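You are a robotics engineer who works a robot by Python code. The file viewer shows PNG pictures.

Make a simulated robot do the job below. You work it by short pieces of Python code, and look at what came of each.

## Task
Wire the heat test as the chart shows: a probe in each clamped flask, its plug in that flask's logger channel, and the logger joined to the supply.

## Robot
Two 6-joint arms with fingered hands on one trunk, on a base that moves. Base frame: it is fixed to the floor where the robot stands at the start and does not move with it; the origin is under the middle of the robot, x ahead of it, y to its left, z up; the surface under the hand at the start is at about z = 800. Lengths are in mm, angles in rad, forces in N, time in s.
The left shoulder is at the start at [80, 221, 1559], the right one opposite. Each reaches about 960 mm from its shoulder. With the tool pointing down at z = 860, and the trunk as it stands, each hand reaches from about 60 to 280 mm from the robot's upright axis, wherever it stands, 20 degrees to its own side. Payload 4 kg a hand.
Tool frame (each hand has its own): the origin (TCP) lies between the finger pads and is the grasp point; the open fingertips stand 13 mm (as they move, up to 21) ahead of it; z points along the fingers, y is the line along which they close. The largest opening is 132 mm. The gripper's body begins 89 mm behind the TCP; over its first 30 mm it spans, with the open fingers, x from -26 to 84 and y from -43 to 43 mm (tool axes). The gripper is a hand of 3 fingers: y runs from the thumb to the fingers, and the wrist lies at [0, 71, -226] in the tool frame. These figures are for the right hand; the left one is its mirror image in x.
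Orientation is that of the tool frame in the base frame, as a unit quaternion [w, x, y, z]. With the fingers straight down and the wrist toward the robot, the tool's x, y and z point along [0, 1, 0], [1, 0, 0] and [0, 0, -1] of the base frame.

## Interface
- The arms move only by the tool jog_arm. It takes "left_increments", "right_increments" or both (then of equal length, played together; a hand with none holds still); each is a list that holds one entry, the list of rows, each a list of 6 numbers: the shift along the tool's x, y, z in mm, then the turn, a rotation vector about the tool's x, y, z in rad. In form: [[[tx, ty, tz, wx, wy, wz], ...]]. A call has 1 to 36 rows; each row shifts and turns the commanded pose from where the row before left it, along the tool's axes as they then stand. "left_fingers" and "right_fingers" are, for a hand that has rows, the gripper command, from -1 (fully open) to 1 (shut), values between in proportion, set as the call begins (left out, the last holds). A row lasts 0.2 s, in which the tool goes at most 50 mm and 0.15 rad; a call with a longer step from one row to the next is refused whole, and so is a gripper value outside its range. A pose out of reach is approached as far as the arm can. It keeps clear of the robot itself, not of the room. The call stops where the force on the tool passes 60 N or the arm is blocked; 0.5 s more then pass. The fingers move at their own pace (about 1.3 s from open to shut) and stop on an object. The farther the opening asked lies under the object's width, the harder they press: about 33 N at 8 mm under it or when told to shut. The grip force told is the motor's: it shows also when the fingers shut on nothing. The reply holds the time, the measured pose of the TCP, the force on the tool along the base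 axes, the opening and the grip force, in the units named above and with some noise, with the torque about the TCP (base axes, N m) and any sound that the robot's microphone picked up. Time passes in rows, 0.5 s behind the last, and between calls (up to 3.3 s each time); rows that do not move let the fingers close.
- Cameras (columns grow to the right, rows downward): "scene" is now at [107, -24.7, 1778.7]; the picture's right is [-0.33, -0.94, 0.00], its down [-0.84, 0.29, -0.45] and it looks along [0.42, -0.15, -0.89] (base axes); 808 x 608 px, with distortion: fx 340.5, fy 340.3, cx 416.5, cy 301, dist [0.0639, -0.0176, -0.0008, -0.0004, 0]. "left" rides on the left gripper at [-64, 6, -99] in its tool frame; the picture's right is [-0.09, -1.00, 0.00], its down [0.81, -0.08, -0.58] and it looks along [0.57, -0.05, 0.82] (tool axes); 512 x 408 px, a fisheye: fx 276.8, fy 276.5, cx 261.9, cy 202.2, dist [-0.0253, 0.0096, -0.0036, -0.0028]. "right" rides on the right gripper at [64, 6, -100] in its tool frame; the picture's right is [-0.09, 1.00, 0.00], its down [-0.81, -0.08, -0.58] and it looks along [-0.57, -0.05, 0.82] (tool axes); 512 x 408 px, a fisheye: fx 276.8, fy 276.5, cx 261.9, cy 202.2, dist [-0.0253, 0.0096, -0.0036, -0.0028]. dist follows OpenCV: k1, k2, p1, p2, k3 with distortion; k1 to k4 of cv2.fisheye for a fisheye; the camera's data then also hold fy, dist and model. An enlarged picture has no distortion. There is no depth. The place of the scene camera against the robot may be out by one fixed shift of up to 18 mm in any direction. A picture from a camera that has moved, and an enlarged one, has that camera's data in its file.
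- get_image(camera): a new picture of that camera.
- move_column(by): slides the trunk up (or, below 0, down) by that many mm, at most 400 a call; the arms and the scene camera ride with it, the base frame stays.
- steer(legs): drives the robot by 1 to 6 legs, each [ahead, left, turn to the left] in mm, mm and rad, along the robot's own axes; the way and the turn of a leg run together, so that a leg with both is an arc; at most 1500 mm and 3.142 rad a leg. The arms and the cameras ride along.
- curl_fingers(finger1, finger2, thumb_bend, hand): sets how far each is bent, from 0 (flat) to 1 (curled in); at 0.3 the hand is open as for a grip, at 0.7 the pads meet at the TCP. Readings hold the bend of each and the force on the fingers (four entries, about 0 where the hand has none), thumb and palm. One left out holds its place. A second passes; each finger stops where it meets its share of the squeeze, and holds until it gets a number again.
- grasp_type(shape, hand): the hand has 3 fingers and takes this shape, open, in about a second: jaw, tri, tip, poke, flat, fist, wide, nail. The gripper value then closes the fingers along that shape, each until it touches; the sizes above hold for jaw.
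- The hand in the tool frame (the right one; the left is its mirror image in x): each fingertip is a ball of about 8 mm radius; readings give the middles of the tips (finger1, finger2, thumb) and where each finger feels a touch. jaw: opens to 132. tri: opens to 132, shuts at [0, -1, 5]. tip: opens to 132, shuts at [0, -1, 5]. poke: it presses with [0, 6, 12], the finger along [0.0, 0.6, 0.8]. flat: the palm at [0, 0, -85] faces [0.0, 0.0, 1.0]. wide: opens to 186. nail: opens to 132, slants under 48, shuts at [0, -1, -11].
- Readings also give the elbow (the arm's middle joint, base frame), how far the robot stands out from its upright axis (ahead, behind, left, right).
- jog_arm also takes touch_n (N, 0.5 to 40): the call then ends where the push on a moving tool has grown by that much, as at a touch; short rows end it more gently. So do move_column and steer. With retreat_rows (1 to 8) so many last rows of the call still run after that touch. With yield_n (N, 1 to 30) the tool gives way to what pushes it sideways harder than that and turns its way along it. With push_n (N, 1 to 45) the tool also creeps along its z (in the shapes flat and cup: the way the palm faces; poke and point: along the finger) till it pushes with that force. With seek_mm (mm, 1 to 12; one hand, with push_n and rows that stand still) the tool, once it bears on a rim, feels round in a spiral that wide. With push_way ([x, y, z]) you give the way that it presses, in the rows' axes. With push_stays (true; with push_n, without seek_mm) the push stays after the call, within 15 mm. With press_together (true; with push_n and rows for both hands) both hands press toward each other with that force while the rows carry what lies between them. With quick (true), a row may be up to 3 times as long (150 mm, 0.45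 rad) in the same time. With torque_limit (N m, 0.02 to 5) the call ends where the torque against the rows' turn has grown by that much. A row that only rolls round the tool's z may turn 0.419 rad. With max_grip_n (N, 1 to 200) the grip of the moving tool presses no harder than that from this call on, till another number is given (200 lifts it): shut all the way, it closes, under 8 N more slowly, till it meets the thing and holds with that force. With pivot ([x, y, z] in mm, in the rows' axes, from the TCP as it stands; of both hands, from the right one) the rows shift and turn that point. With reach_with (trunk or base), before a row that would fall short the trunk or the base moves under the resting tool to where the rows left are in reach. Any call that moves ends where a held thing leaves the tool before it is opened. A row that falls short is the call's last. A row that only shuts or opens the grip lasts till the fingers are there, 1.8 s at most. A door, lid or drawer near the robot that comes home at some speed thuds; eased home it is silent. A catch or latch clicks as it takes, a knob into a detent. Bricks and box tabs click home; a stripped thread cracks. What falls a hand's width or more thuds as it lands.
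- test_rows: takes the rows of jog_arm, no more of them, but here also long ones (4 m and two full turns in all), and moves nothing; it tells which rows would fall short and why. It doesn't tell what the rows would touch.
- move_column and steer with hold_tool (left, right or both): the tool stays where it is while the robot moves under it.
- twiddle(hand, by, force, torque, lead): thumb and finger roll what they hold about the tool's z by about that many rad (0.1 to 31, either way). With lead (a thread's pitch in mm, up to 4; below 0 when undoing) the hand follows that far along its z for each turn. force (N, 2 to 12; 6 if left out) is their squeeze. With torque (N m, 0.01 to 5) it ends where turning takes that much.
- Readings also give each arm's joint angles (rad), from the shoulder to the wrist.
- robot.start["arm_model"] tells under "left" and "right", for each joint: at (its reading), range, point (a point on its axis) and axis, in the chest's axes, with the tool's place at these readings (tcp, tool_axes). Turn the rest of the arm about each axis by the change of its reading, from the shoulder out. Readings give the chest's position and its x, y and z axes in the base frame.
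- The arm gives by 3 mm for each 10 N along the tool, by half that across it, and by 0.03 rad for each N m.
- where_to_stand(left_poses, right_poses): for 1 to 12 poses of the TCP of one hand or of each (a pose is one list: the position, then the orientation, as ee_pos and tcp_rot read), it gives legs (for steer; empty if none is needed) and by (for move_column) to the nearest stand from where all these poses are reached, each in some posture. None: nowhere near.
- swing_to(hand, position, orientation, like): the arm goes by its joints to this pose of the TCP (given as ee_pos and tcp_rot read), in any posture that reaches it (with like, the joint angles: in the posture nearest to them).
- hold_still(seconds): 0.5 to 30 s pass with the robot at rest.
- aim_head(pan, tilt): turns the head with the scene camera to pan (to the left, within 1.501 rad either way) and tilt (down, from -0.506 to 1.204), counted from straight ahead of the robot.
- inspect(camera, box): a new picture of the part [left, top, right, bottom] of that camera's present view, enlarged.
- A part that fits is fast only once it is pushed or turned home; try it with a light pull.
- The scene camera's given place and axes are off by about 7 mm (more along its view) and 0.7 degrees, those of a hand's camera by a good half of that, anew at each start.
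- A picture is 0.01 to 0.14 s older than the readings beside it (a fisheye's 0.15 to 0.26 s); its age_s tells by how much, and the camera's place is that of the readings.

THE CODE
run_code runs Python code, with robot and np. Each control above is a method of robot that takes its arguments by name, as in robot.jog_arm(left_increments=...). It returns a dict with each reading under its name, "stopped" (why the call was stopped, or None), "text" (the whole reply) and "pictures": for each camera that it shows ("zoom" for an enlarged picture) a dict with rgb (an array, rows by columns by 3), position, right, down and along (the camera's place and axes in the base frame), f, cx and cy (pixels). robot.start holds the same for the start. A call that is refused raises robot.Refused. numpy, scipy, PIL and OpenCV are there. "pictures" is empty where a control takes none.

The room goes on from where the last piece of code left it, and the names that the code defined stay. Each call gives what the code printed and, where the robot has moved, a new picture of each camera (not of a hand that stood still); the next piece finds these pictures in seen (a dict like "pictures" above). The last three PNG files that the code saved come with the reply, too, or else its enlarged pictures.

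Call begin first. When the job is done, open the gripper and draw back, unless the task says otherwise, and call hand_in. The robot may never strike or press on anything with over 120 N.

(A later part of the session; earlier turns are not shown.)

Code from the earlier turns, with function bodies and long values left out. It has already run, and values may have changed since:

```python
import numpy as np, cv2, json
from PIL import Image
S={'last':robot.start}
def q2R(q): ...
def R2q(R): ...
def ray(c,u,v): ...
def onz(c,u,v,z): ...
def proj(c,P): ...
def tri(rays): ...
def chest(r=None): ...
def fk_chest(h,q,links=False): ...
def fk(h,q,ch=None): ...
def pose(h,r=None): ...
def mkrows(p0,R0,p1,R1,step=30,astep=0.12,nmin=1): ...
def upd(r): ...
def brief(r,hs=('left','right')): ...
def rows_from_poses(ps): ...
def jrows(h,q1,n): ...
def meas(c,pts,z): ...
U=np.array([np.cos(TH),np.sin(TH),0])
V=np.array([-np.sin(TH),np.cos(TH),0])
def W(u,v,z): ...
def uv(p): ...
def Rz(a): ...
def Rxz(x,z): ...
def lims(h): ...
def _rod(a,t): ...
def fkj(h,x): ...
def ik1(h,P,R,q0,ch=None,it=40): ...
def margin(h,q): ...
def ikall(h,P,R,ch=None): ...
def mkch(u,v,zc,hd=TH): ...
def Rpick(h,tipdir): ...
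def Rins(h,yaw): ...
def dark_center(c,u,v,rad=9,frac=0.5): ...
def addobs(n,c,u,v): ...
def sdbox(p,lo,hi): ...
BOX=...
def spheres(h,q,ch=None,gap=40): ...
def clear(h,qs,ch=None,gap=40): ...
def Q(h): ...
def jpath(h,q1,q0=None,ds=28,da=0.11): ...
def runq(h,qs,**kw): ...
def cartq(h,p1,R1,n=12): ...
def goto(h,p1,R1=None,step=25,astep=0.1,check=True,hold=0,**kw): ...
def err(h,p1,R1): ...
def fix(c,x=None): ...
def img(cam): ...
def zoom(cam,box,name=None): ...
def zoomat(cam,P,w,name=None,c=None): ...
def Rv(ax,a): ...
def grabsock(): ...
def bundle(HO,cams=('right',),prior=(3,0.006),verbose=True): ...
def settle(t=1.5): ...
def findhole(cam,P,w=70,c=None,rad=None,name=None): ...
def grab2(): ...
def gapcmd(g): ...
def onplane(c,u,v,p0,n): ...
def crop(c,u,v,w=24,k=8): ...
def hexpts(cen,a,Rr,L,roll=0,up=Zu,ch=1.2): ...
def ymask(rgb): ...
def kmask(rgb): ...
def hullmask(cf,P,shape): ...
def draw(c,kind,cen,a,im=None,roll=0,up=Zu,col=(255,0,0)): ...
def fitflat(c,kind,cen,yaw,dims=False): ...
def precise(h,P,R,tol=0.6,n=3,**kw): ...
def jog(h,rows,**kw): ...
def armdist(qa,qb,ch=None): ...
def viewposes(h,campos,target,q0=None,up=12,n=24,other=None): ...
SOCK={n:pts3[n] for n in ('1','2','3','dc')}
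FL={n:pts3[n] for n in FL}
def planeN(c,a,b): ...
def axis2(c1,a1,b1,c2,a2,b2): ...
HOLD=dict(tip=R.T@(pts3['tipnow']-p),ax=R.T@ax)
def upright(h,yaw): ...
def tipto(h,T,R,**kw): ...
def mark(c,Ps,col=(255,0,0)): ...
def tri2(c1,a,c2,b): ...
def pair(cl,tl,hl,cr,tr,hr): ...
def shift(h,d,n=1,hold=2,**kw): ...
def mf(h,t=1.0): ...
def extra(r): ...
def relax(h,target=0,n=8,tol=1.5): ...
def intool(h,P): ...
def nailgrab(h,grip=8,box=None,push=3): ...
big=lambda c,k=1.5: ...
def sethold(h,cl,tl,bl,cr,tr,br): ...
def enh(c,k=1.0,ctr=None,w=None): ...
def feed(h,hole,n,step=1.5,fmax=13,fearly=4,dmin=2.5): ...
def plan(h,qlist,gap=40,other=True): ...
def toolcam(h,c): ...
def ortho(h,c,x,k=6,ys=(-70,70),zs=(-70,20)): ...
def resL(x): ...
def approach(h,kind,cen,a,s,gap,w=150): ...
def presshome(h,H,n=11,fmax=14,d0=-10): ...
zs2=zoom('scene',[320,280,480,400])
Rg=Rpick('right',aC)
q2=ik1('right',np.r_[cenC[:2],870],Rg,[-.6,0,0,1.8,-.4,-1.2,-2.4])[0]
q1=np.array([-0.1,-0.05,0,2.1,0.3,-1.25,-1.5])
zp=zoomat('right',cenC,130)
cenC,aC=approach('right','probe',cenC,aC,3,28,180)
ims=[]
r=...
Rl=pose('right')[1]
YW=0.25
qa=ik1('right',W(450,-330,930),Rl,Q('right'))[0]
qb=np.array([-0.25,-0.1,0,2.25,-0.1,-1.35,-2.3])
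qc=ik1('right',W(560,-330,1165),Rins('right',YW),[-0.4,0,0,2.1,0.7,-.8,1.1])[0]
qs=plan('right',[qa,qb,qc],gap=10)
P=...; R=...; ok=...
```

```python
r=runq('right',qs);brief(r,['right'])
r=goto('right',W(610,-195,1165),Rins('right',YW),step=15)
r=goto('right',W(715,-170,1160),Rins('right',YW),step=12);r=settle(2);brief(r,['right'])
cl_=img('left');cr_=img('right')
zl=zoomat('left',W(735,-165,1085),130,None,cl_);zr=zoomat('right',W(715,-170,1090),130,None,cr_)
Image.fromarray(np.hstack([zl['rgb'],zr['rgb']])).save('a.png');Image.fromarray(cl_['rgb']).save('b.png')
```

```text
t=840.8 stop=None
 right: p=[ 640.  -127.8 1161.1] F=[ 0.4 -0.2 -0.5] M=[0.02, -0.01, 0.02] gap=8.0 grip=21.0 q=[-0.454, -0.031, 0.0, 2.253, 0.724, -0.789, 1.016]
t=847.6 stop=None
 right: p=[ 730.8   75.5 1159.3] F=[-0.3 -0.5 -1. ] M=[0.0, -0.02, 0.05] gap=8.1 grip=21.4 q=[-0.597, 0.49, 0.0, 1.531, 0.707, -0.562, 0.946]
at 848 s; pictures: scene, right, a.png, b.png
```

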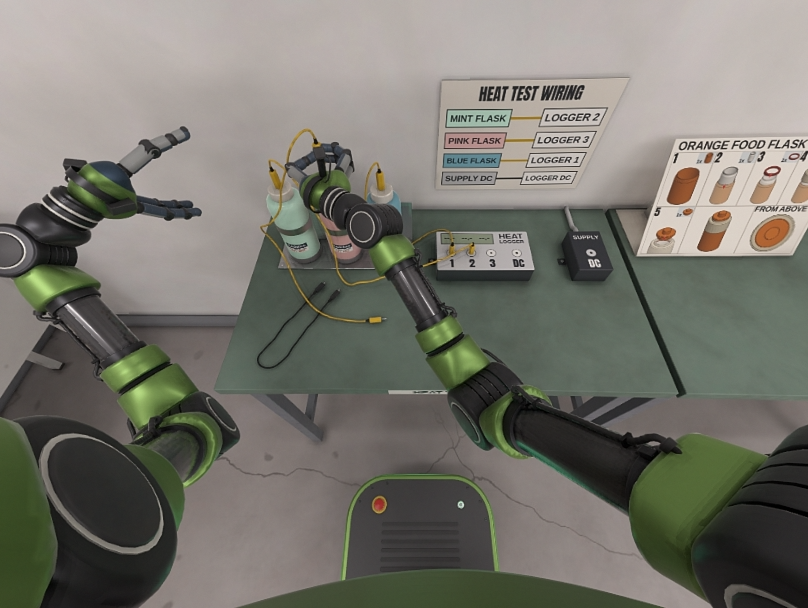

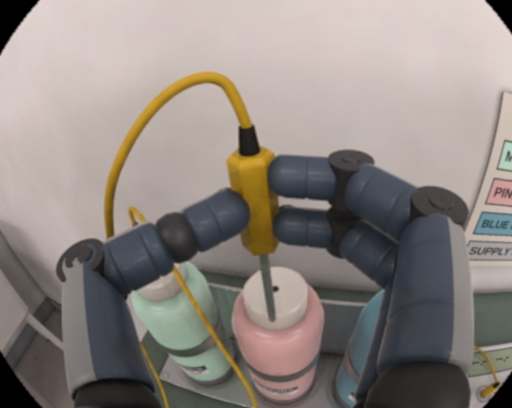

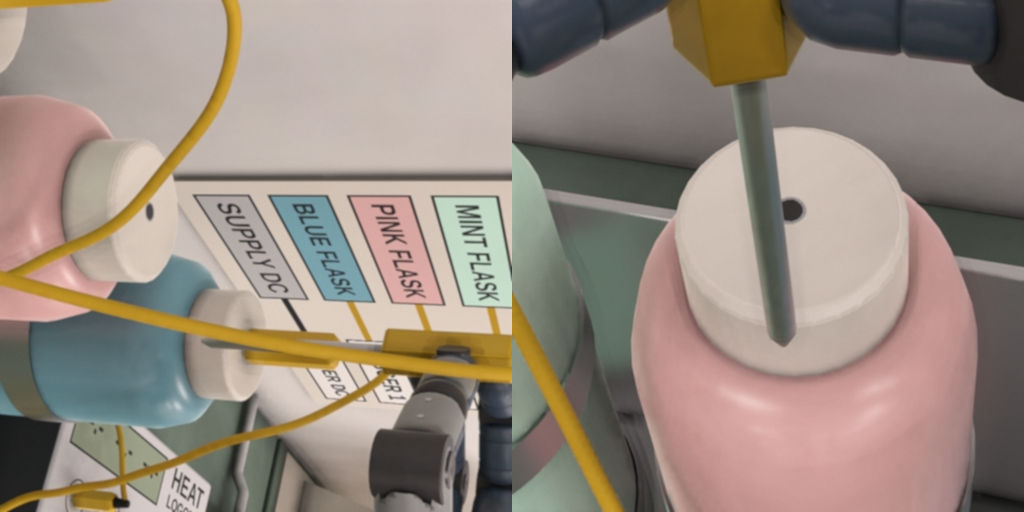

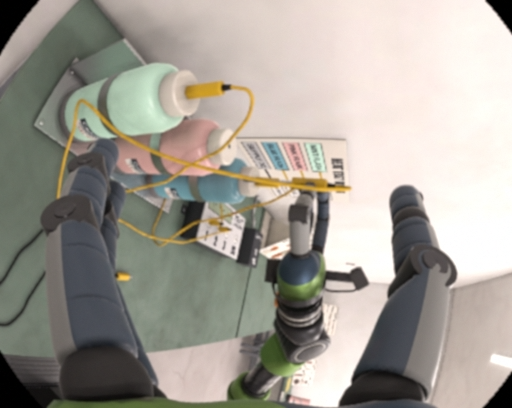

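```python
sethold('right',zl,(201,343),(383,347),zr,(272,347),(235,88))
H,e=tri2(zl,(150,212),zr,(279.5,209));print(uv(H),e)
Ri=upright('right',YW);r=tipto('right',H+[0,0,10],Ri,step=8);r=settle(2)
p,R=pose('right');T=p+R@HOLD['tip'];print(uv(T-H))
zl=zoomat('left',H+[0,0,30],85);zr=zoomat('right',H+[0,0,12],55)
Image.fromarray(np.hstack([mark(zl,[T,H,T+[0,0,60]]),mark(zr,[T,H])])).save('a.png')
```

```text
tip [-93.04   0.72  -7.04] [1.7 1.7] back [-26.62   0.73  -7.42] [1.4 1.4] ax [-99.95   1.06  -2.81] len 66.41811734727784
[ 756.2  -162.   1038.07] [1.3970950998078207, 1.3970950998076914]
[-2.    0.68  9.46]
at 853 s; pictures: scene, right, a.png
```

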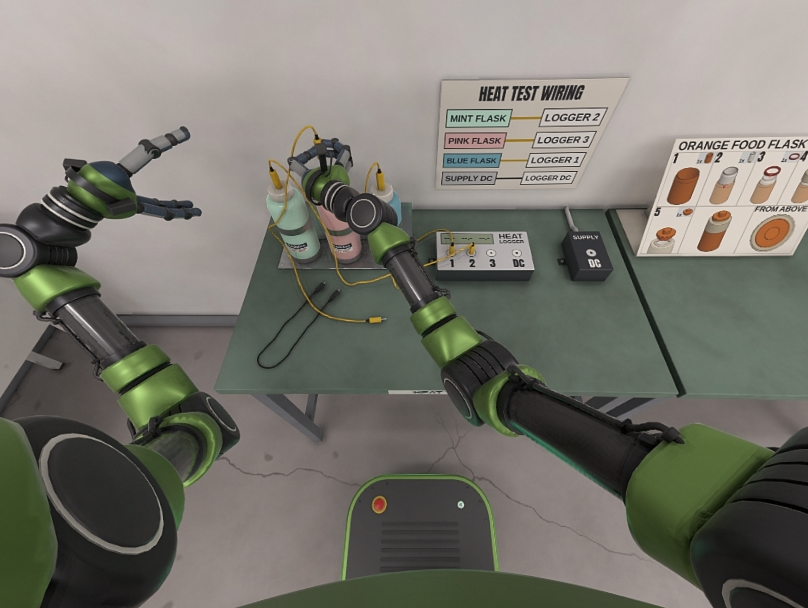

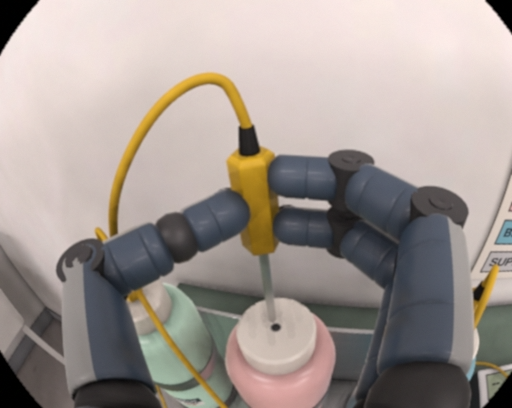

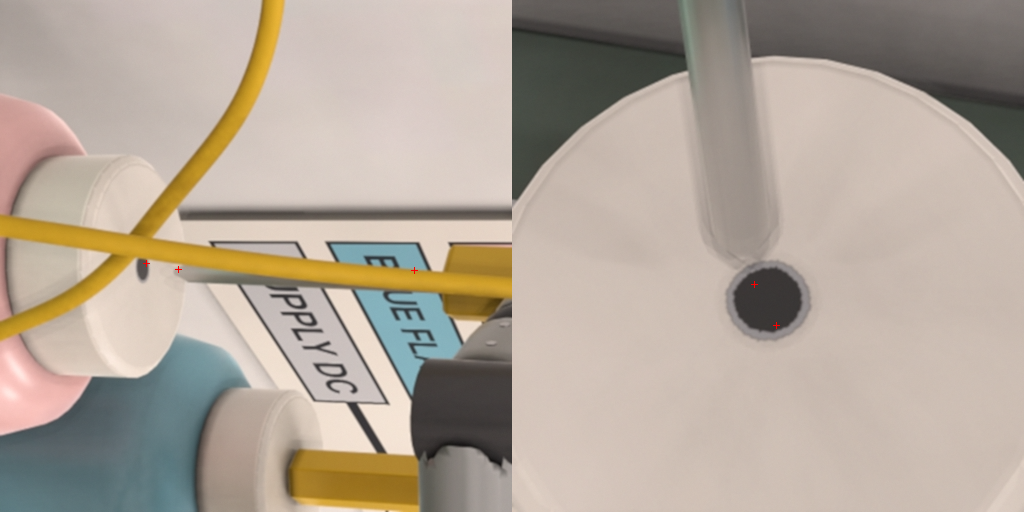

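```python
P,R=pose('left');r=goto('left',P+W(-80,-30,15),Rz(0.17)@R);r=settle(2)
zl=zoomat('left',H+[0,0,40],75);zr=zoomat('right',H+[0,0,35],85)
Image.fromarray(np.hstack([mark(zl,[T,H,T+[0,0,60]]),zr['rgb']])).save('a.png')
```

```text
at 856 s; pictures: scene, left, a.png
```

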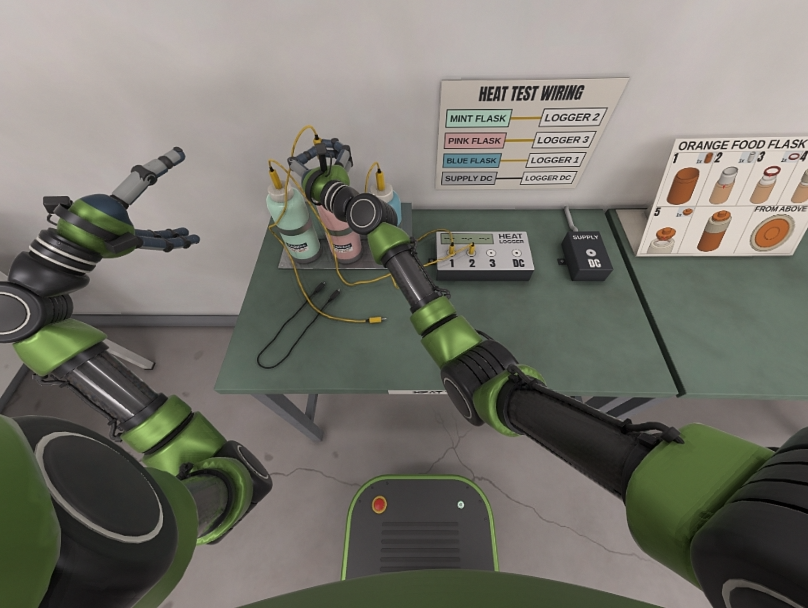

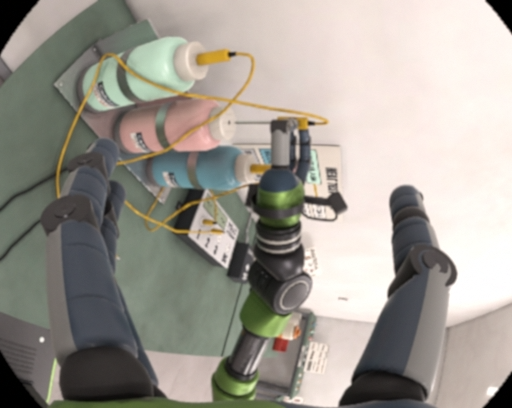

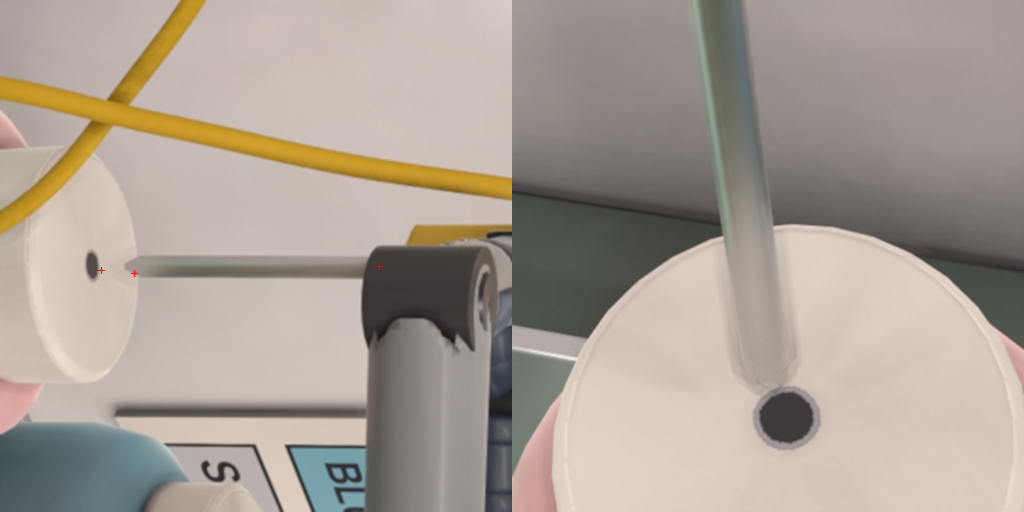

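```python
sethold('right',zl,(124,266),(360,268),zr,(769-512,391),(718-512,5))
T,H=pair(zl,(124,266),(92.5,265.5),zr,(769-512,391),np.array(dark_center(zr,274,418,rad=42))+.5)
Ri=upright('right',YW);r=tipto('right',H+[0,0,4.5],Ri,step=4);r=settle(2);p,R=pose('right');print(uv(p+R@HOLD['tip']-H))
zl=zoomat('left',H+[0,0,15],40);zr=zoomat('right',H+[0,0,10],50)
Image.fromarray(np.hstack([zl['rgb'],zr['rgb']])).save('a.png')
```

```text
tip [-95.51   0.07  -4.72] [0.7 0.7] back [-36.6    0.02  -4.74] [1.6 1.6] ax [-99.99   0.09   1.04] len 58.910312886183554
tip [ 756.33 -160.07 1045.13] [0.7 0.7] hole [ 758.32 -160.97 1036.13] [1.1 1.1] tip-hole [-1.99  0.9   8.99]
[0.26 0.44 4.59]
at 860 s; pictures: scene, right, a.png
```

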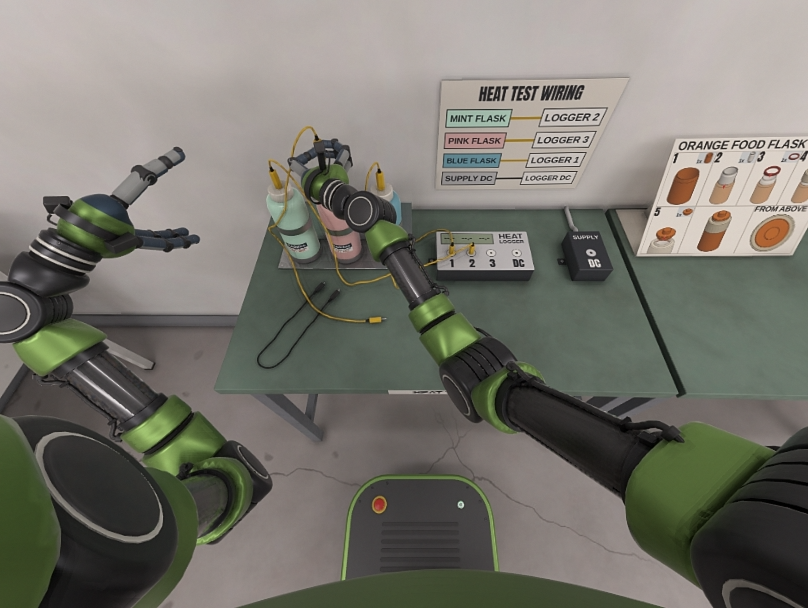

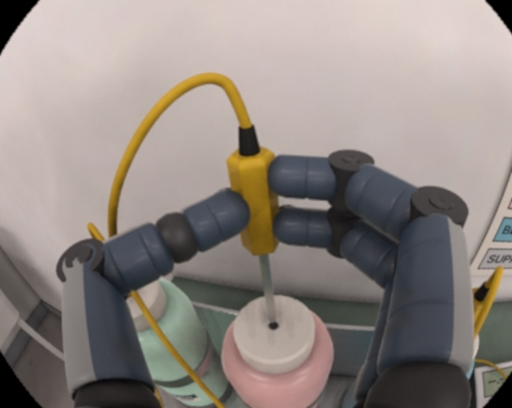

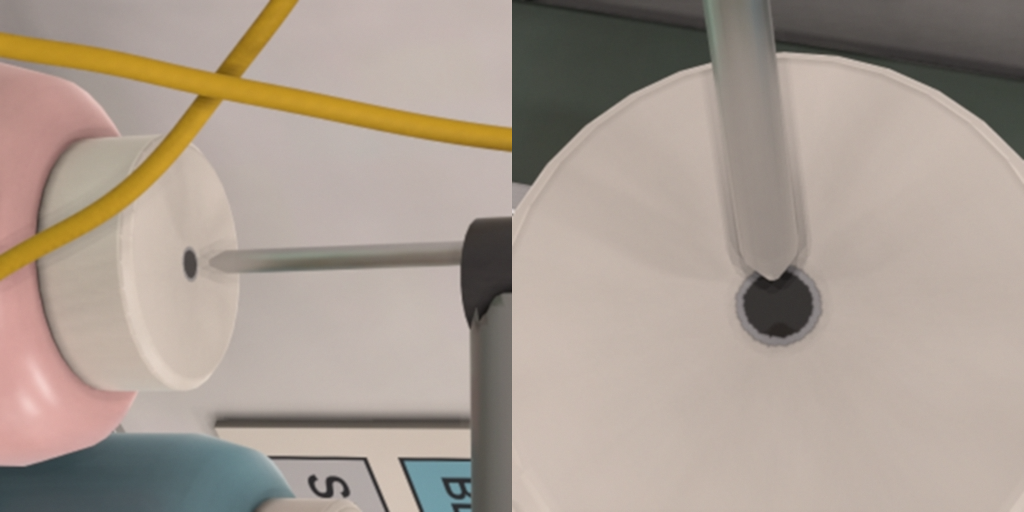

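```python
r=shift('right',W(0,0,-20),13,hold=0,touch_n=4);F=mf('right');p,R=pose('right');print(r['stopped'],F,uv(p+R@HOLD['tip']-H))
if not r['stopped']:
    feed('right',H,12,step=4.5,fmax=13)
    if S['last']['right_mean force'][2]<13: feed('right',H,10,step=2,fmax=13.5)
zl=zoomat('left',H+[0,0,15],130);zr=zoomat('right',H+[0,0,10],130)
Image.fromarray(np.hstack([zl['rgb'],zr['rgb']])).save('a.png')
```

```text
None [-0.05 -0.07 -0.38] [  0.64   0.31 -14.01]
tip [  0.59   0.71 -18.09] F [ 0.08 -0.13 -0.17] gap 8.1 [10.1, 9.6, 0.1, 0.0, 19.5, 0.1] []
tip [  0.36   1.23 -22.7 ] F [ 0.03  0.02 -0.41] gap 8.1 [10.0, 10.0, 0.1, 0.0, 19.6, 0.1] []
tip [  0.38   0.37 -27.  ] F [ 0.28 -0.17 -0.22] gap 8.0 [9.9, 9.9, 0.1, 0.0, 19.3, 0.0] []
tip [  1.35   1.12 -30.11] F [-0.79 -1.19  3.74] gap 8.1 [10.4, 9.6, 0.1, 0.1, 19.3, 0.0] []
tip [  1.69   0.89 -34.91] F [-0.5   0.    2.69] gap 8.1 [10.4, 9.7, 0.1, 0.0, 19.8, 0.0] []
tip [ -0.38   0.73 -37.92] F [-1.25 -0.54  6.5 ] gap 8.1 [10.7, 9.6, 0.0, 0.0, 19.8, 0.1] []
tip [  1.11   0.99 -37.82] F [-1.28 -0.8  10.18] gap 8.0 [10.0, 10.0, 0.0, 0.0, 19.4, 0.0] []
tip [  0.85   0.23 -42.82] F [-1.37 -0.79  8.78] gap 7.6 [9.9, 10.2, 0.0, 0.1, 19.4, 0.0] []
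tip [  0.4    0.56 -48.52] F [-1.37 -0.86  8.93] gap 7.6 [10.0, 10.3, 0.0, 0.0, 19.4, 0.1] []
tip [  0.38   0.78 -53.22] F [-1.36 -0.44  8.5 ] gap 7.6 [9.9, 10.2, 0.0, 0.0, 19.7, 0.0] []
tip [  0.37   0.66 -57.51] F [-0.82  0.66  8.26] gap 7.6 [9.8, 10.0, 0.0, 0.0, 20.2, 0.0] []
tip [ -0.26   0.47 -62.32] F [-1.57 -0.28  8.78] gap 7.6 [10.0, 10.4, 0.0, 0.0, 19.8, 0.0] []
tip [ -0.42  -0.06 -62.82] F [-1.46 -1.17  9.1 ] gap 7.6 [10.2, 10.6, 0.1, 0.0, 19.5, 0.1] []
tip [  0.21  -0.01 -64.92] F [-1.71 -0.99  8.66] gap 7.5 [10.6, 10.7, 0.0, 0.0, 20.5, 0.0] []
tip [  1.4   -0.53 -68.22] F [-1.16  0.06  7.97] gap 7.5 [10.6, 10.5, 0.0, 0.0, 21.0, 0.1] []
tip [ -0.86  -0.62 -70.12] F [-1.32  0.32  8.07] gap 7.5 [10.5, 10.4, 0.1, 0.0, 21.2, 0.0] ['heard: snap']
tip [ -0.75   1.06 -70.63] F [-1.63  0.44 11.13] gap 7.5 [10.6, 10.4, 0.0, 0.0, 21.2, 0.0] []
tip [ -0.56   1.4  -70.74] F [-2.07 -1.28 12.78] gap 7.5 [10.9, 10.6, 0.1, 0.0, 20.5, 0.0] []
tip [ -0.3    1.46 -71.05] F [-3.14 -2.29 17.52] gap 7.6 [11.3, 11.1, 0.1, 0.0, 21.2, 0.0] []
at 889 s; pictures: scene, right, a.png
```

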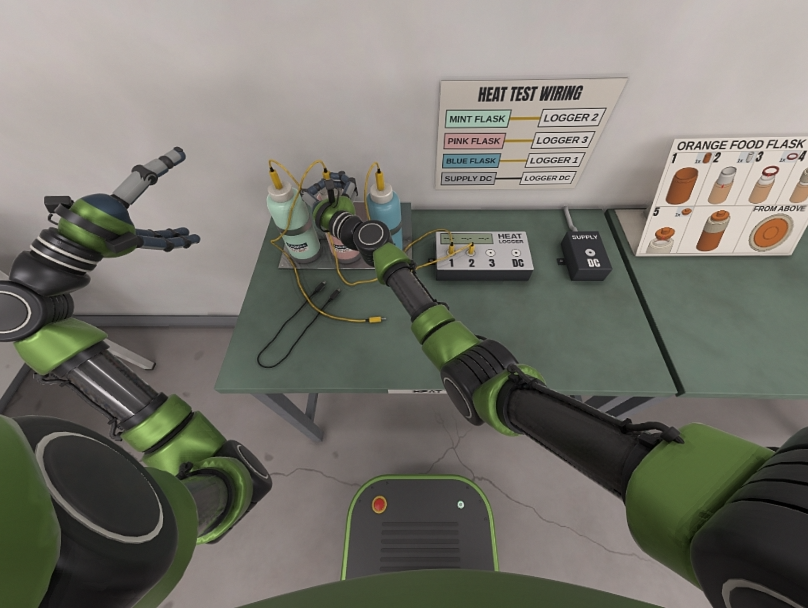

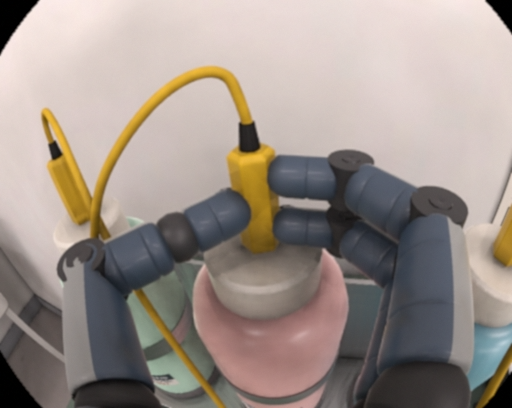

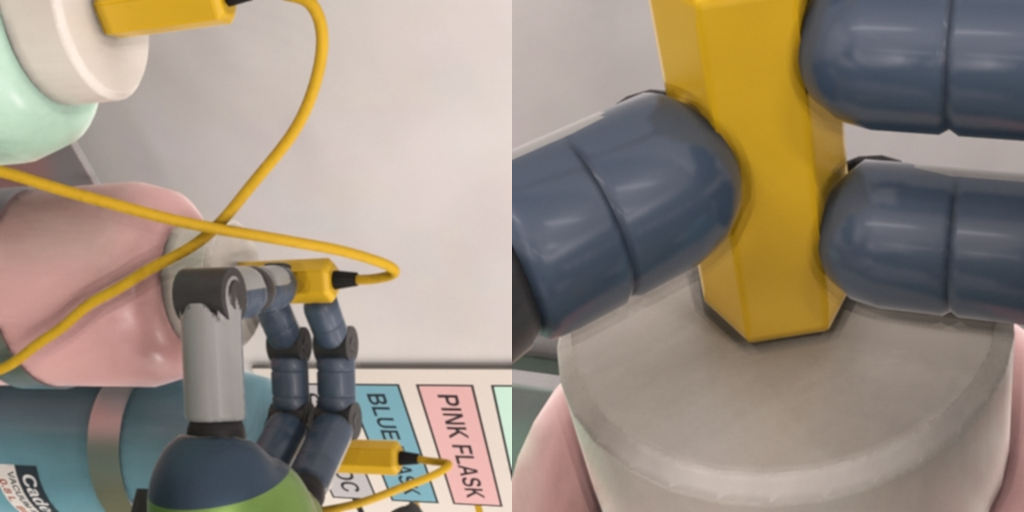

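```python
relax('right',-5);relax('right',0)
r=jog('right',[[0]*6]*6,right_fingers=gapcmd(36));print(extra(r))
r=jog('right',[[0.8,0,-6,0,0,0]]*6,touch_n=4);print(r['stopped'])
r=jog('right',[[1,0,-10,0,0,0]]*9,touch_n=4);print(r['stopped'],extra(r));brief(r,['right'])
r=goto('right',W(590,-450,1120),Rins('right',0.2));r=goto('right',W(590,-700,1120),Rins('right',0.1));r=settle(1)
zs=zoom('scene',[240,150,580,405],'b.png');zs2=zoom('scene',[250,250,410,370],'c.png')
```

```text
relax F [-1.36 -0.17 -4.91] [ 762.5  -158.75 1061.2 ]
relax F [-1.5   2.21 -1.24] [ 762.46 -159.17 1061.2 ]
[]
None
None []
t=907.1 stop=None
 right: p=[ 669.2   32.4 1074.6] F=[0.5 0.5 0.1] M=[0.03, -0.04, 0.03] gap=36.3 grip=0.0 q=[-0.653, 0.246, 0.0, 1.646, 0.75, -0.431, 0.873]
at 914 s; pictures: scene, right, b.png, c.png
```

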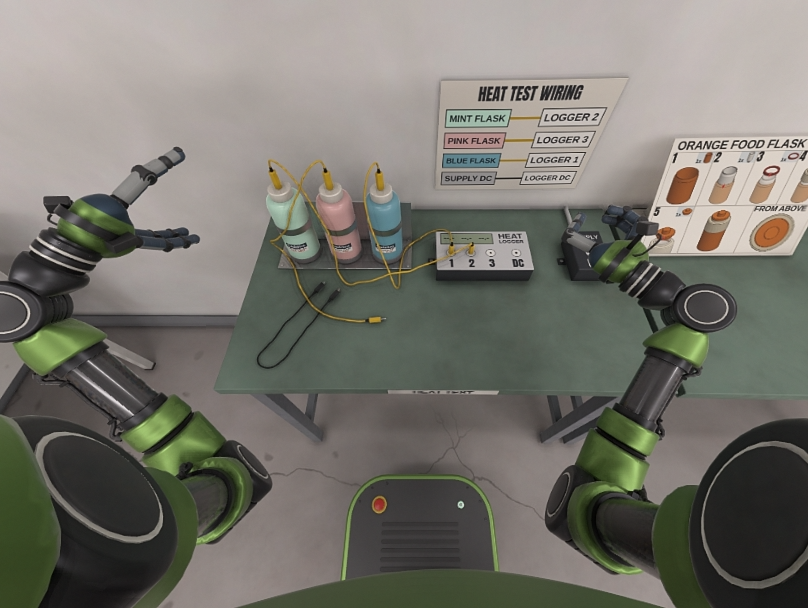

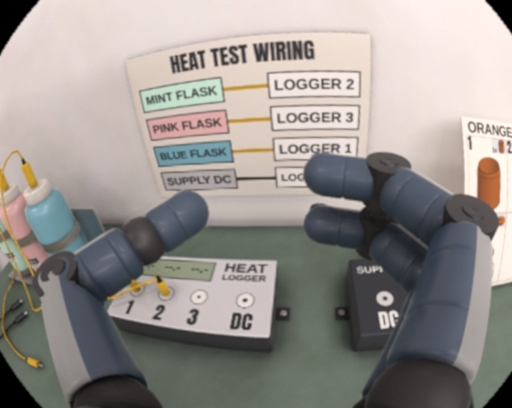

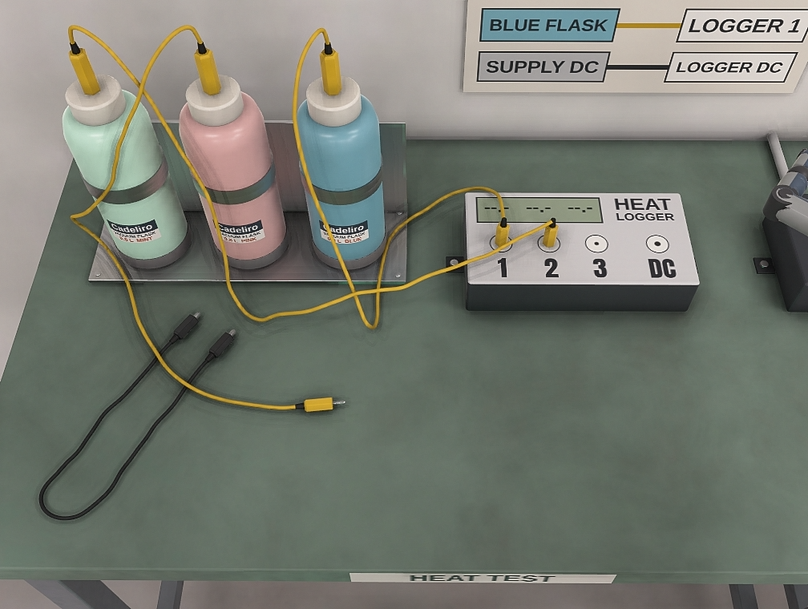

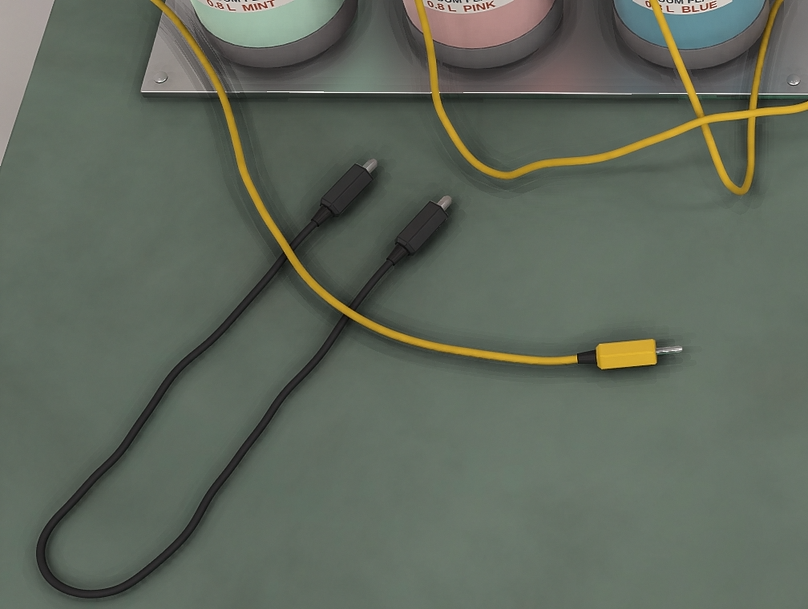

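```python
cf=fix(zs2);cenPC,aPC=fitflat(zs2,'plug',onz(cf,626,354,803.5),np.radians(-86))
ru,rv=uv(np.r_[S['last']['robot x, y, heading'][:2],0])[:2];print(ru,rv)
for du,dv in ((0,0),(50,0),(70,60),(60,120)):
  for zc in (1330,1360,1400,1440,1480,1520):
    ch=mkch(ru+du,rv+dv,zc);o=[]
    for z_,pt in ((797,0),(825,0),(850,0)):
        q,e=ik1('right',np.r_[cenPC[:2],z_],Rv(V,-pt)@Rpick('right',aPC),[0,.5,0,1,0.3,-1.5,0.2],ch);o.append((round(margin('right',q),2) if e<1 else None,q[[3,5]]))
    if o[0][0] is not None: print(du,dv,zc,o)
```

```text
plug cen [ 532.33 -259.22  803.54] yaw -83.9 R,L 7.55 30 misfit 0.049
-12.915641170315638 -374.0704829482803
0 0 1330 [(-0.05, array([ 0.61, -2.06])), (-0.15, array([ 0.75, -2.16])), (-0.23, array([ 0.84, -2.24]))]
0 0 1360 [(0.15, array([ 0.28, -1.86])), (-0.04, array([ 0.59, -2.05])), (-0.14, array([ 0.73, -2.14]))]
50 0 1330 [(-0.19, array([ 0.97, -2.19])), (-0.26, array([ 1.06, -2.27])), (-0.33, array([ 1.12, -2.34]))]
50 0 1360 [(-0.09, array([ 0.85, -2.1 ])), (-0.18, array([ 0.96, -2.19])), (-0.25, array([ 1.04, -2.26]))]
50 0 1400 [(0.06, array([ 0.64, -1.95])), (-0.05, array([ 0.8 , -2.06])), (-0.14, array([ 0.91, -2.14]))]
70 60 1330 [(-0.32, array([ 1.25, -2.32])), (-0.39, array([ 1.32, -2.4 ])), (-0.45, array([ 1.38, -2.46]))]
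70 60 1360 [(-0.23, array([ 1.16, -2.24])), (-0.31, array([ 1.24, -2.32])), (-0.38, array([ 1.31, -2.38]))]
70 60 1400 [(-0.12, array([ 1.02, -2.12])), (-0.2, array([ 1.12, -2.21])), (-0.27, array([ 1.2 , -2.28]))]
70 60 1440 [(0.02, array([ 0.83, -1.98])), (-0.08, array([ 0.97, -2.08])), (-0.16, array([ 1.07, -2.16]))]
70 60 1480 [(0.22, array([ 0.53, -1.79])), (0.07, array([ 0.76, -1.93])), (-0.02, array([ 0.9 , -2.03]))]
60 120 1330 [(-0.38, array([ 1.34, -2.39])), (-0.46, array([ 1.41, -2.46])), (-0.52, array([ 1.46, -2.53]))]
60 120 1360 [(-0.3, array([ 1.26, -2.31])), (-0.38, array([ 1.34, -2.39])), (-0.44, array([ 1.4 , -2.45]))]
60 120 1400 [(-0.18, array([ 1.12, -2.19])), (-0.27, array([ 1.22, -2.27])), (-0.34, array([ 1.29, -2.34]))]
60 120 1440 [(-0.05, array([ 0.96, -2.06])), (-0.15, array([ 1.08, -2.15])), (-0.22, array([ 1.17, -2.23]))]
60 120 1480 [(0.11, array([ 0.73, -1.9 ])), (-0.01, array([ 0.9 , -2.01])), (-0.1, array([ 1.02, -2.1 ]))]
at 914 s; pictures: none, as the robot has not moved
```

```python
c=fix(img('scene'));print('stand corners',uv(onz(c,637,254,800)),uv(onz(c,790,254,800)),uv(onz(c,680,141,1050)))
cf=fix(zs2);cK1,aK1=fitflat(zs2,'dc',onz(cf,346,189,803),np.radians(-33));cK2,aK2=fitflat(zs2,'dc',onz(cf,422,227,803),np.radians(-33))
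SOCK['sup']=W(711,-837,858)
for rv in (-660,-700):
  for zc in (1360,1320):
    ch=mkch(-13,rv,zc);print(rv,zc)
    for n,P,R in (('pickC',np.r_[cenPC[:2],799],Rpick('left',aPC)),('K1',np.r_[cK1[:2],799],Rpick('left',aK1)),('K2',np.r_[cK2[:2],799],Rpick('left',aK2)),
                  ('3',SOCK['3']+W(5,0,20),Rins('left',0.3)),('3',SOCK['3']+W(5,0,20),Rins('left',0)),('dc',SOCK['dc']+W(5,0,20),Rins('left',0.2)),('sup',SOCK['sup']+W(5,0,20),Rins('left',-0.3))):
        s=ikall('left',P,R,ch);print('  ',n,[(q,round(margin('left',q),2)) for q in s if q[5]<0])
```

```text
stand corners [  749.58 -1005.07   800.  ] [  742.93 -1415.28   800.  ] [  899.28 -1021.07  1050.  ]
dc cen [635.01 -98.97 803.06] yaw -33.4 R,L 7.0 28 misfit 0.189
dc cen [ 610.28 -143.57  803.06] yaw -33.5 R,L 7.0 28 misfit 0.183
-660 1360
   pickC [(array([ 0.41,  0.13,  0.  ,  1.63,  0.22, -1.1 ,  2.81]), 0.2)]
   K1 [(array([ 0.49,  0.66,  0.  ,  0.83, -0.41, -0.9 , -2.49]), 0.52)]
   K2 [(array([ 0.44,  0.5 ,  0.  ,  1.1 , -0.4 , -1.02, -2.49]), 0.52)]
   3 [(array([-0.31,  0.21,  0.  ,  1.09,  2.82, -0.28, -1.26]), 0.04)]
   3 [(array([-0.15,  0.19,  0.  ,  1.11,  1.97, -0.61, -0.48]), 0.89)]
   dc [(array([-0.41,  0.26,  0.  ,  1.01,  2.83, -0.3 , -1.27]), 0.03)]
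   sup [(array([-0.53,  0.59,  0.  ,  0.5 ,  2.31, -0.66, -0.85]), 0.46)]
-660 1320
   pickC [(array([ 0.41,  0.15,  0.  ,  1.73,  0.21, -1.22,  2.83]), 0.17)]
   K1 [(array([ 0.49,  0.64,  0.  ,  0.98, -0.37, -1.02, -2.55]), 0.45)]
   K2 [(array([ 0.44,  0.5 ,  0.  ,  1.22, -0.38, -1.13, -2.54]), 0.47)]
   3 [(array([-0.31,  0.17,  0.  ,  1.26,  2.55, -0.16, -0.99]), 0.31)]
   3 [(array([-0.15,  0.16,  0.  ,  1.28,  1.78, -0.57, -0.24]), 1.08)]
   dc [(array([-0.41,  0.22,  0.  ,  1.2 ,  2.59, -0.18, -1.02]), 0.27)]
   sup [(array([-0.53,  0.47,  0.  ,  0.83,  2.05, -0.54, -0.54]), 0.79)]
-700 1360
   pickC [(array([ 0.49,  0.18,  0.  ,  1.57,  0.27, -1.11,  2.71]), 0.29)]
   K1 [(array([ 0.55,  0.77,  0.  ,  0.64, -0.4 , -0.8 , -2.51]), 0.49)]
   K2 [(array([ 0.5 ,  0.57,  0.  ,  1.  , -0.38, -0.96, -2.54]), 0.47)]
   3 [(array([-0.22,  0.18,  0.  ,  1.13,  2.53, -0.31, -0.98]), 0.34)]
   3 [(array([-0.05,  0.18,  0.  ,  1.13,  1.9 , -0.69, -0.42]), 0.96)]
   dc [(array([-0.32,  0.22,  0.  ,  1.08,  2.56, -0.32, -1.01]), 0.31)]
   sup [(array([-0.46,  0.47,  0.  ,  0.7 ,  2.14, -0.66, -0.68]), 0.66)]
-700 1320
   pickC [(array([ 0.49,  0.19,  0.  ,  1.67,  0.26, -1.22,  2.75]), 0.25)]
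   K1 [(array([ 0.55,  0.72,  0.  ,  0.83, -0.35, -0.94, -2.59]), 0.42)]
   K2 [(array([ 0.5 ,  0.56,  0.  ,  1.13, -0.35, -1.07, -2.59]), 0.41)]
   3 [(array([-0.22,  0.14,  0.  ,  1.3 ,  2.18, -0.22, -0.62]), 0.69)]
   3 [(array([-0.05,  0.14,  0.  ,  1.3 ,  1.74, -0.66, -0.21]), 1.13)]
   dc [(array([-0.32,  0.18,  0.  ,  1.25,  2.22, -0.22, -0.66]), 0.64)]
   sup [(array([-0.46,  0.4 ,  0.  ,  0.95,  1.92, -0.58, -0.41]), 0.91)]
at 914 s; pictures: none, as the robot has not moved
```

```python
r=upd(robot.steer(legs=[[0,-340,0]]));print(r['stopped'],uv(np.r_[r['robot x, y, heading'][:2],0]),r['robot x, y, heading'][2]);
r=upd(robot.move_column(by=-30));r=settle(1);print(uv(pose('left')[0]),uv(pose('right')[0]))
BOX['leadC']=([660,-170,797],[800,20,1135])
zs2=zoomat('scene',cenPC,140,'c.png');cenPC,aPC=fitflat(zs2,'plug',cenPC,np.radians(-84))
Rg=Rpick('left',aPC);q2=ik1('left',np.r_[cenPC[:2],865],Rg,[.5,.2,0,1.6,.27,-1.1,2.7])[0]
q1=ik1('left',W(490,-300,1000),Rv(V,-0.3)@Rz(-0.3)@Rg,q2)[0];print(Q('left'),q1,q2)
qs=plan('left',[q1,q2],gap=60);print([uv(fk('left',q)[0]).round() for q in qs[::3]])
```

```text
None [ -11.06 -719.3     0.  ] 0.344
[ 530.37 -328.34 1166.2 ] [  588.97 -1035.39  1090.  ]
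plug cen [ 533.29 -257.14  803.54] yaw -85.4 R,L 7.55 30 misfit 0.101
[ 0.83  0.17  0.    2.17  1.72 -1.23  2.03] [ 0.62  0.17  0.    2.23  0.64 -1.58  2.56] [ 0.52  0.26  0.    1.75  0.29 -1.37  2.73]
17 rows; clear {'table': (55, 'f2', 16), 'leadA': (28, 'kt', 16), 'leadB2': (18, 'kt', 16)} arms 373 margin 0.27
[array([ 526., -327., 1168.]), array([ 533., -330., 1103.]), array([ 523., -321., 1049.]), array([ 500., -306., 1009.]), array([ 509., -283.,  958.]), array([ 529., -262.,  889.])]
at 919 s; pictures: scene, right, left, c.png
```

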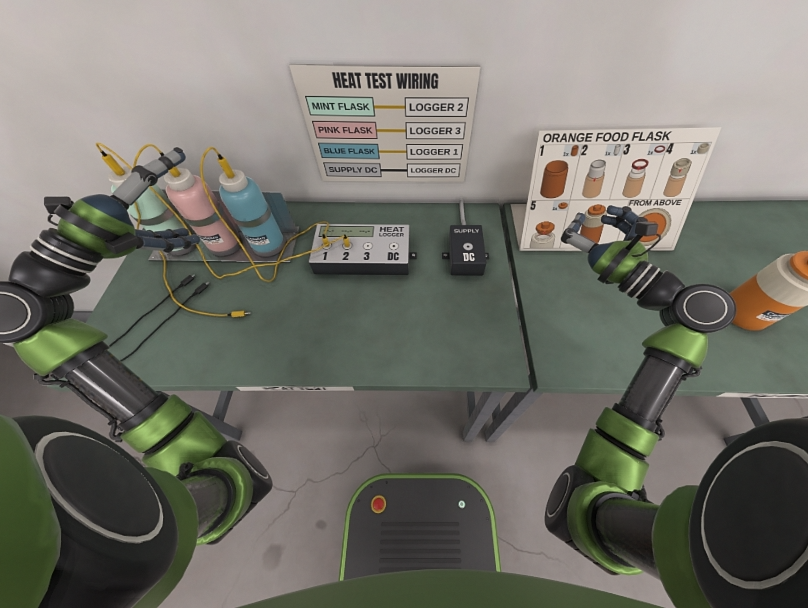

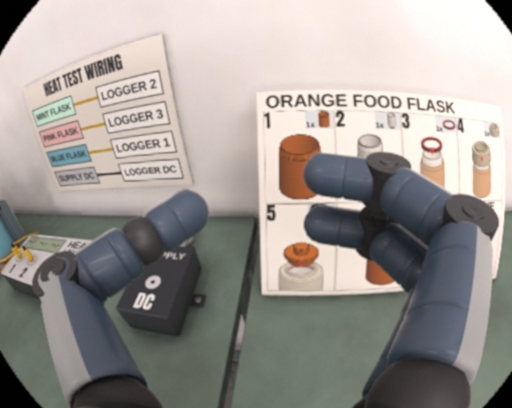

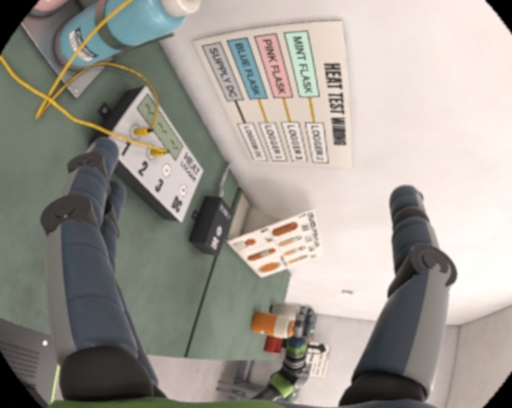

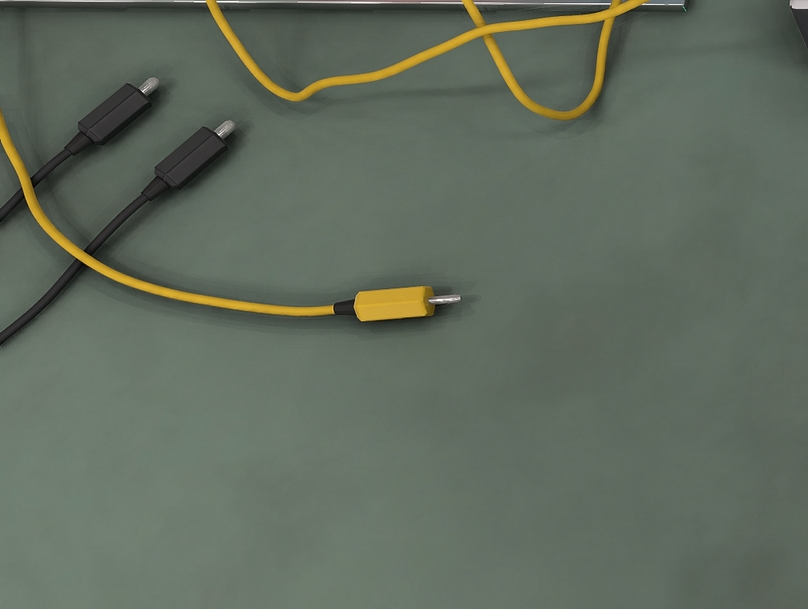

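```python
r=runq('left',qs,left_fingers=gapcmd(44));r=settle(1.5);brief(r,['left'])
zp=zoomat('left',cenPC,130);cenPC,aPC=fitflat(zp,'plug',cenPC,np.radians(-85))
def approach(h,kind,cen,a,s,gap,w=150):
    Rg=Rpick(h,a);P=cen-s*a+0.3*Rg[:,1];P[2]=820
    r=goto(h,P+[0,0,15],Rg,step=10,hold=3,**{h+'_fingers':gapcmd(gap)})
    r=precise(h,P,Rg,step=8);sx=-1 if h=='right' else 1
    for it in range(3):
        r=settle(1.5);zp=zoomat(h,cen,w);yaw=np.arctan2(a@V,a@U);cen,a=fitflat(zp,kind,cen,yaw);e=intool(h,cen)
        d=np.array([e[0]-sx*s,e[1]+0.3,0]);print('in tool',e,'corr',d)
        if np.abs(d).max()<0.9 or it==2: break
        r=jog(h,[list(d*0.75)+[0,0,0],[0]*6,[0]*6])
    Image.fromarray(draw(zp,kind,cen,a)).save('c.png');return cen,a
cenPC,aPC=approach('left','plug',cenPC,aPC,3.3,23)
nailgrab('left')
def firm(h,seq):
    ims=[]
    for g,t in seq:
        r=jog(h,[[0]*6]*6,max_grip_n=g,**{h+'_fingers':1.0});r=settle(t);print(r[h+'_finger_gap'],r[h+'_gripper_force'],r[h+'_fingertips'],r[h+'_finger forces'],r.get(h+'_touch'))
        ims.append(zoom(h,[190,130,330,270])['rgb'])
    Image.fromarray(np.hstack(ims)).save('b.png')
firm('left',((12,2),(12,8)))
```

```text
t=924.1 stop=None
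 left: p=[591.9 -66.6 863.7] F=[ 1.   0.3 -0.4] M=[0.0, 0.01, -0.01] gap=43.5 grip=0.1 q=[0.525, 0.257, 0.0, 1.754, 0.293, -1.372, 2.726]
plug cen [ 528.08 -260.3   803.54] yaw -84.3 R,L 7.55 30 misfit 0.055
plug cen [ 527.57 -261.85  803.54] yaw -84.1 R,L 7.55 30 misfit 0.083
in tool [ 4.51 -0.29 17.65] corr [1.21 0.01 0.  ]
plug cen [ 527.58 -261.73  803.54] yaw -84.2 R,L 7.55 30 misfit 0.083
in tool [ 4.38 -0.31 17.65] corr [ 1.08 -0.01  0.  ]
plug cen [ 527.94 -261.75  803.54] yaw -84.1 R,L 7.55 30 misfit 0.078
in tool [ 3.58  0.69 16.45] corr [0.28 0.99 0.  ]
down [ 527.1  -258.43  798.2 ] [0.1, 0.1, 0.1, 0.0, 1.9, 0.1]
shut [ 526.96 -259.12  797.1 ] 11.5 5.4 [[-12.0, 12.3, -10.5], [12.3, 12.6, -10.5], [0.3, -13.3, -12.5]] [2.5, 2.9, 0.0, 0.0, 4.9, 0.1]
None
lift [ 526.88 -258.14  808.4 ] 6.7 8.3 [[-12.3, 11.2, -10.9], [12.1, 10.9, -10.2], [-0.2, -11.6, -13.5]] [3.1, 3.2, 0.0, 0.1, 6.0, 0.0] [[-11.2, 5.8, -4.2], [10.7, 6.0, -4.5], [-0.3, -5.6, -8.5]]
6.9 11.9 [[-12.3, 11.2, -10.9], [11.9, 11.0, -11.2], [-0.2, -11.6, -13.5]] [5.3, 5.0, 0.0, 0.1, 9.9, 0.0] [[-11.3, 6.7, -4.0], [11.2, 4.3, -4.3], [0.0, -5.2, -9.0]]
5.8 11.8 [[-12.3, 11.2, -10.9], [11.9, 11.0, -11.2], [-0.8, -12.1, -12.3]] [5.8, 5.0, 0.1, 0.0, 10.6, 0.1] [[-9.9, 4.5, -3.5], [10.3, 4.3, -4.9], [-0.3, -7.9, -8.9]]
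at 959 s; pictures: scene, left, c.png, a.png, b.png
```

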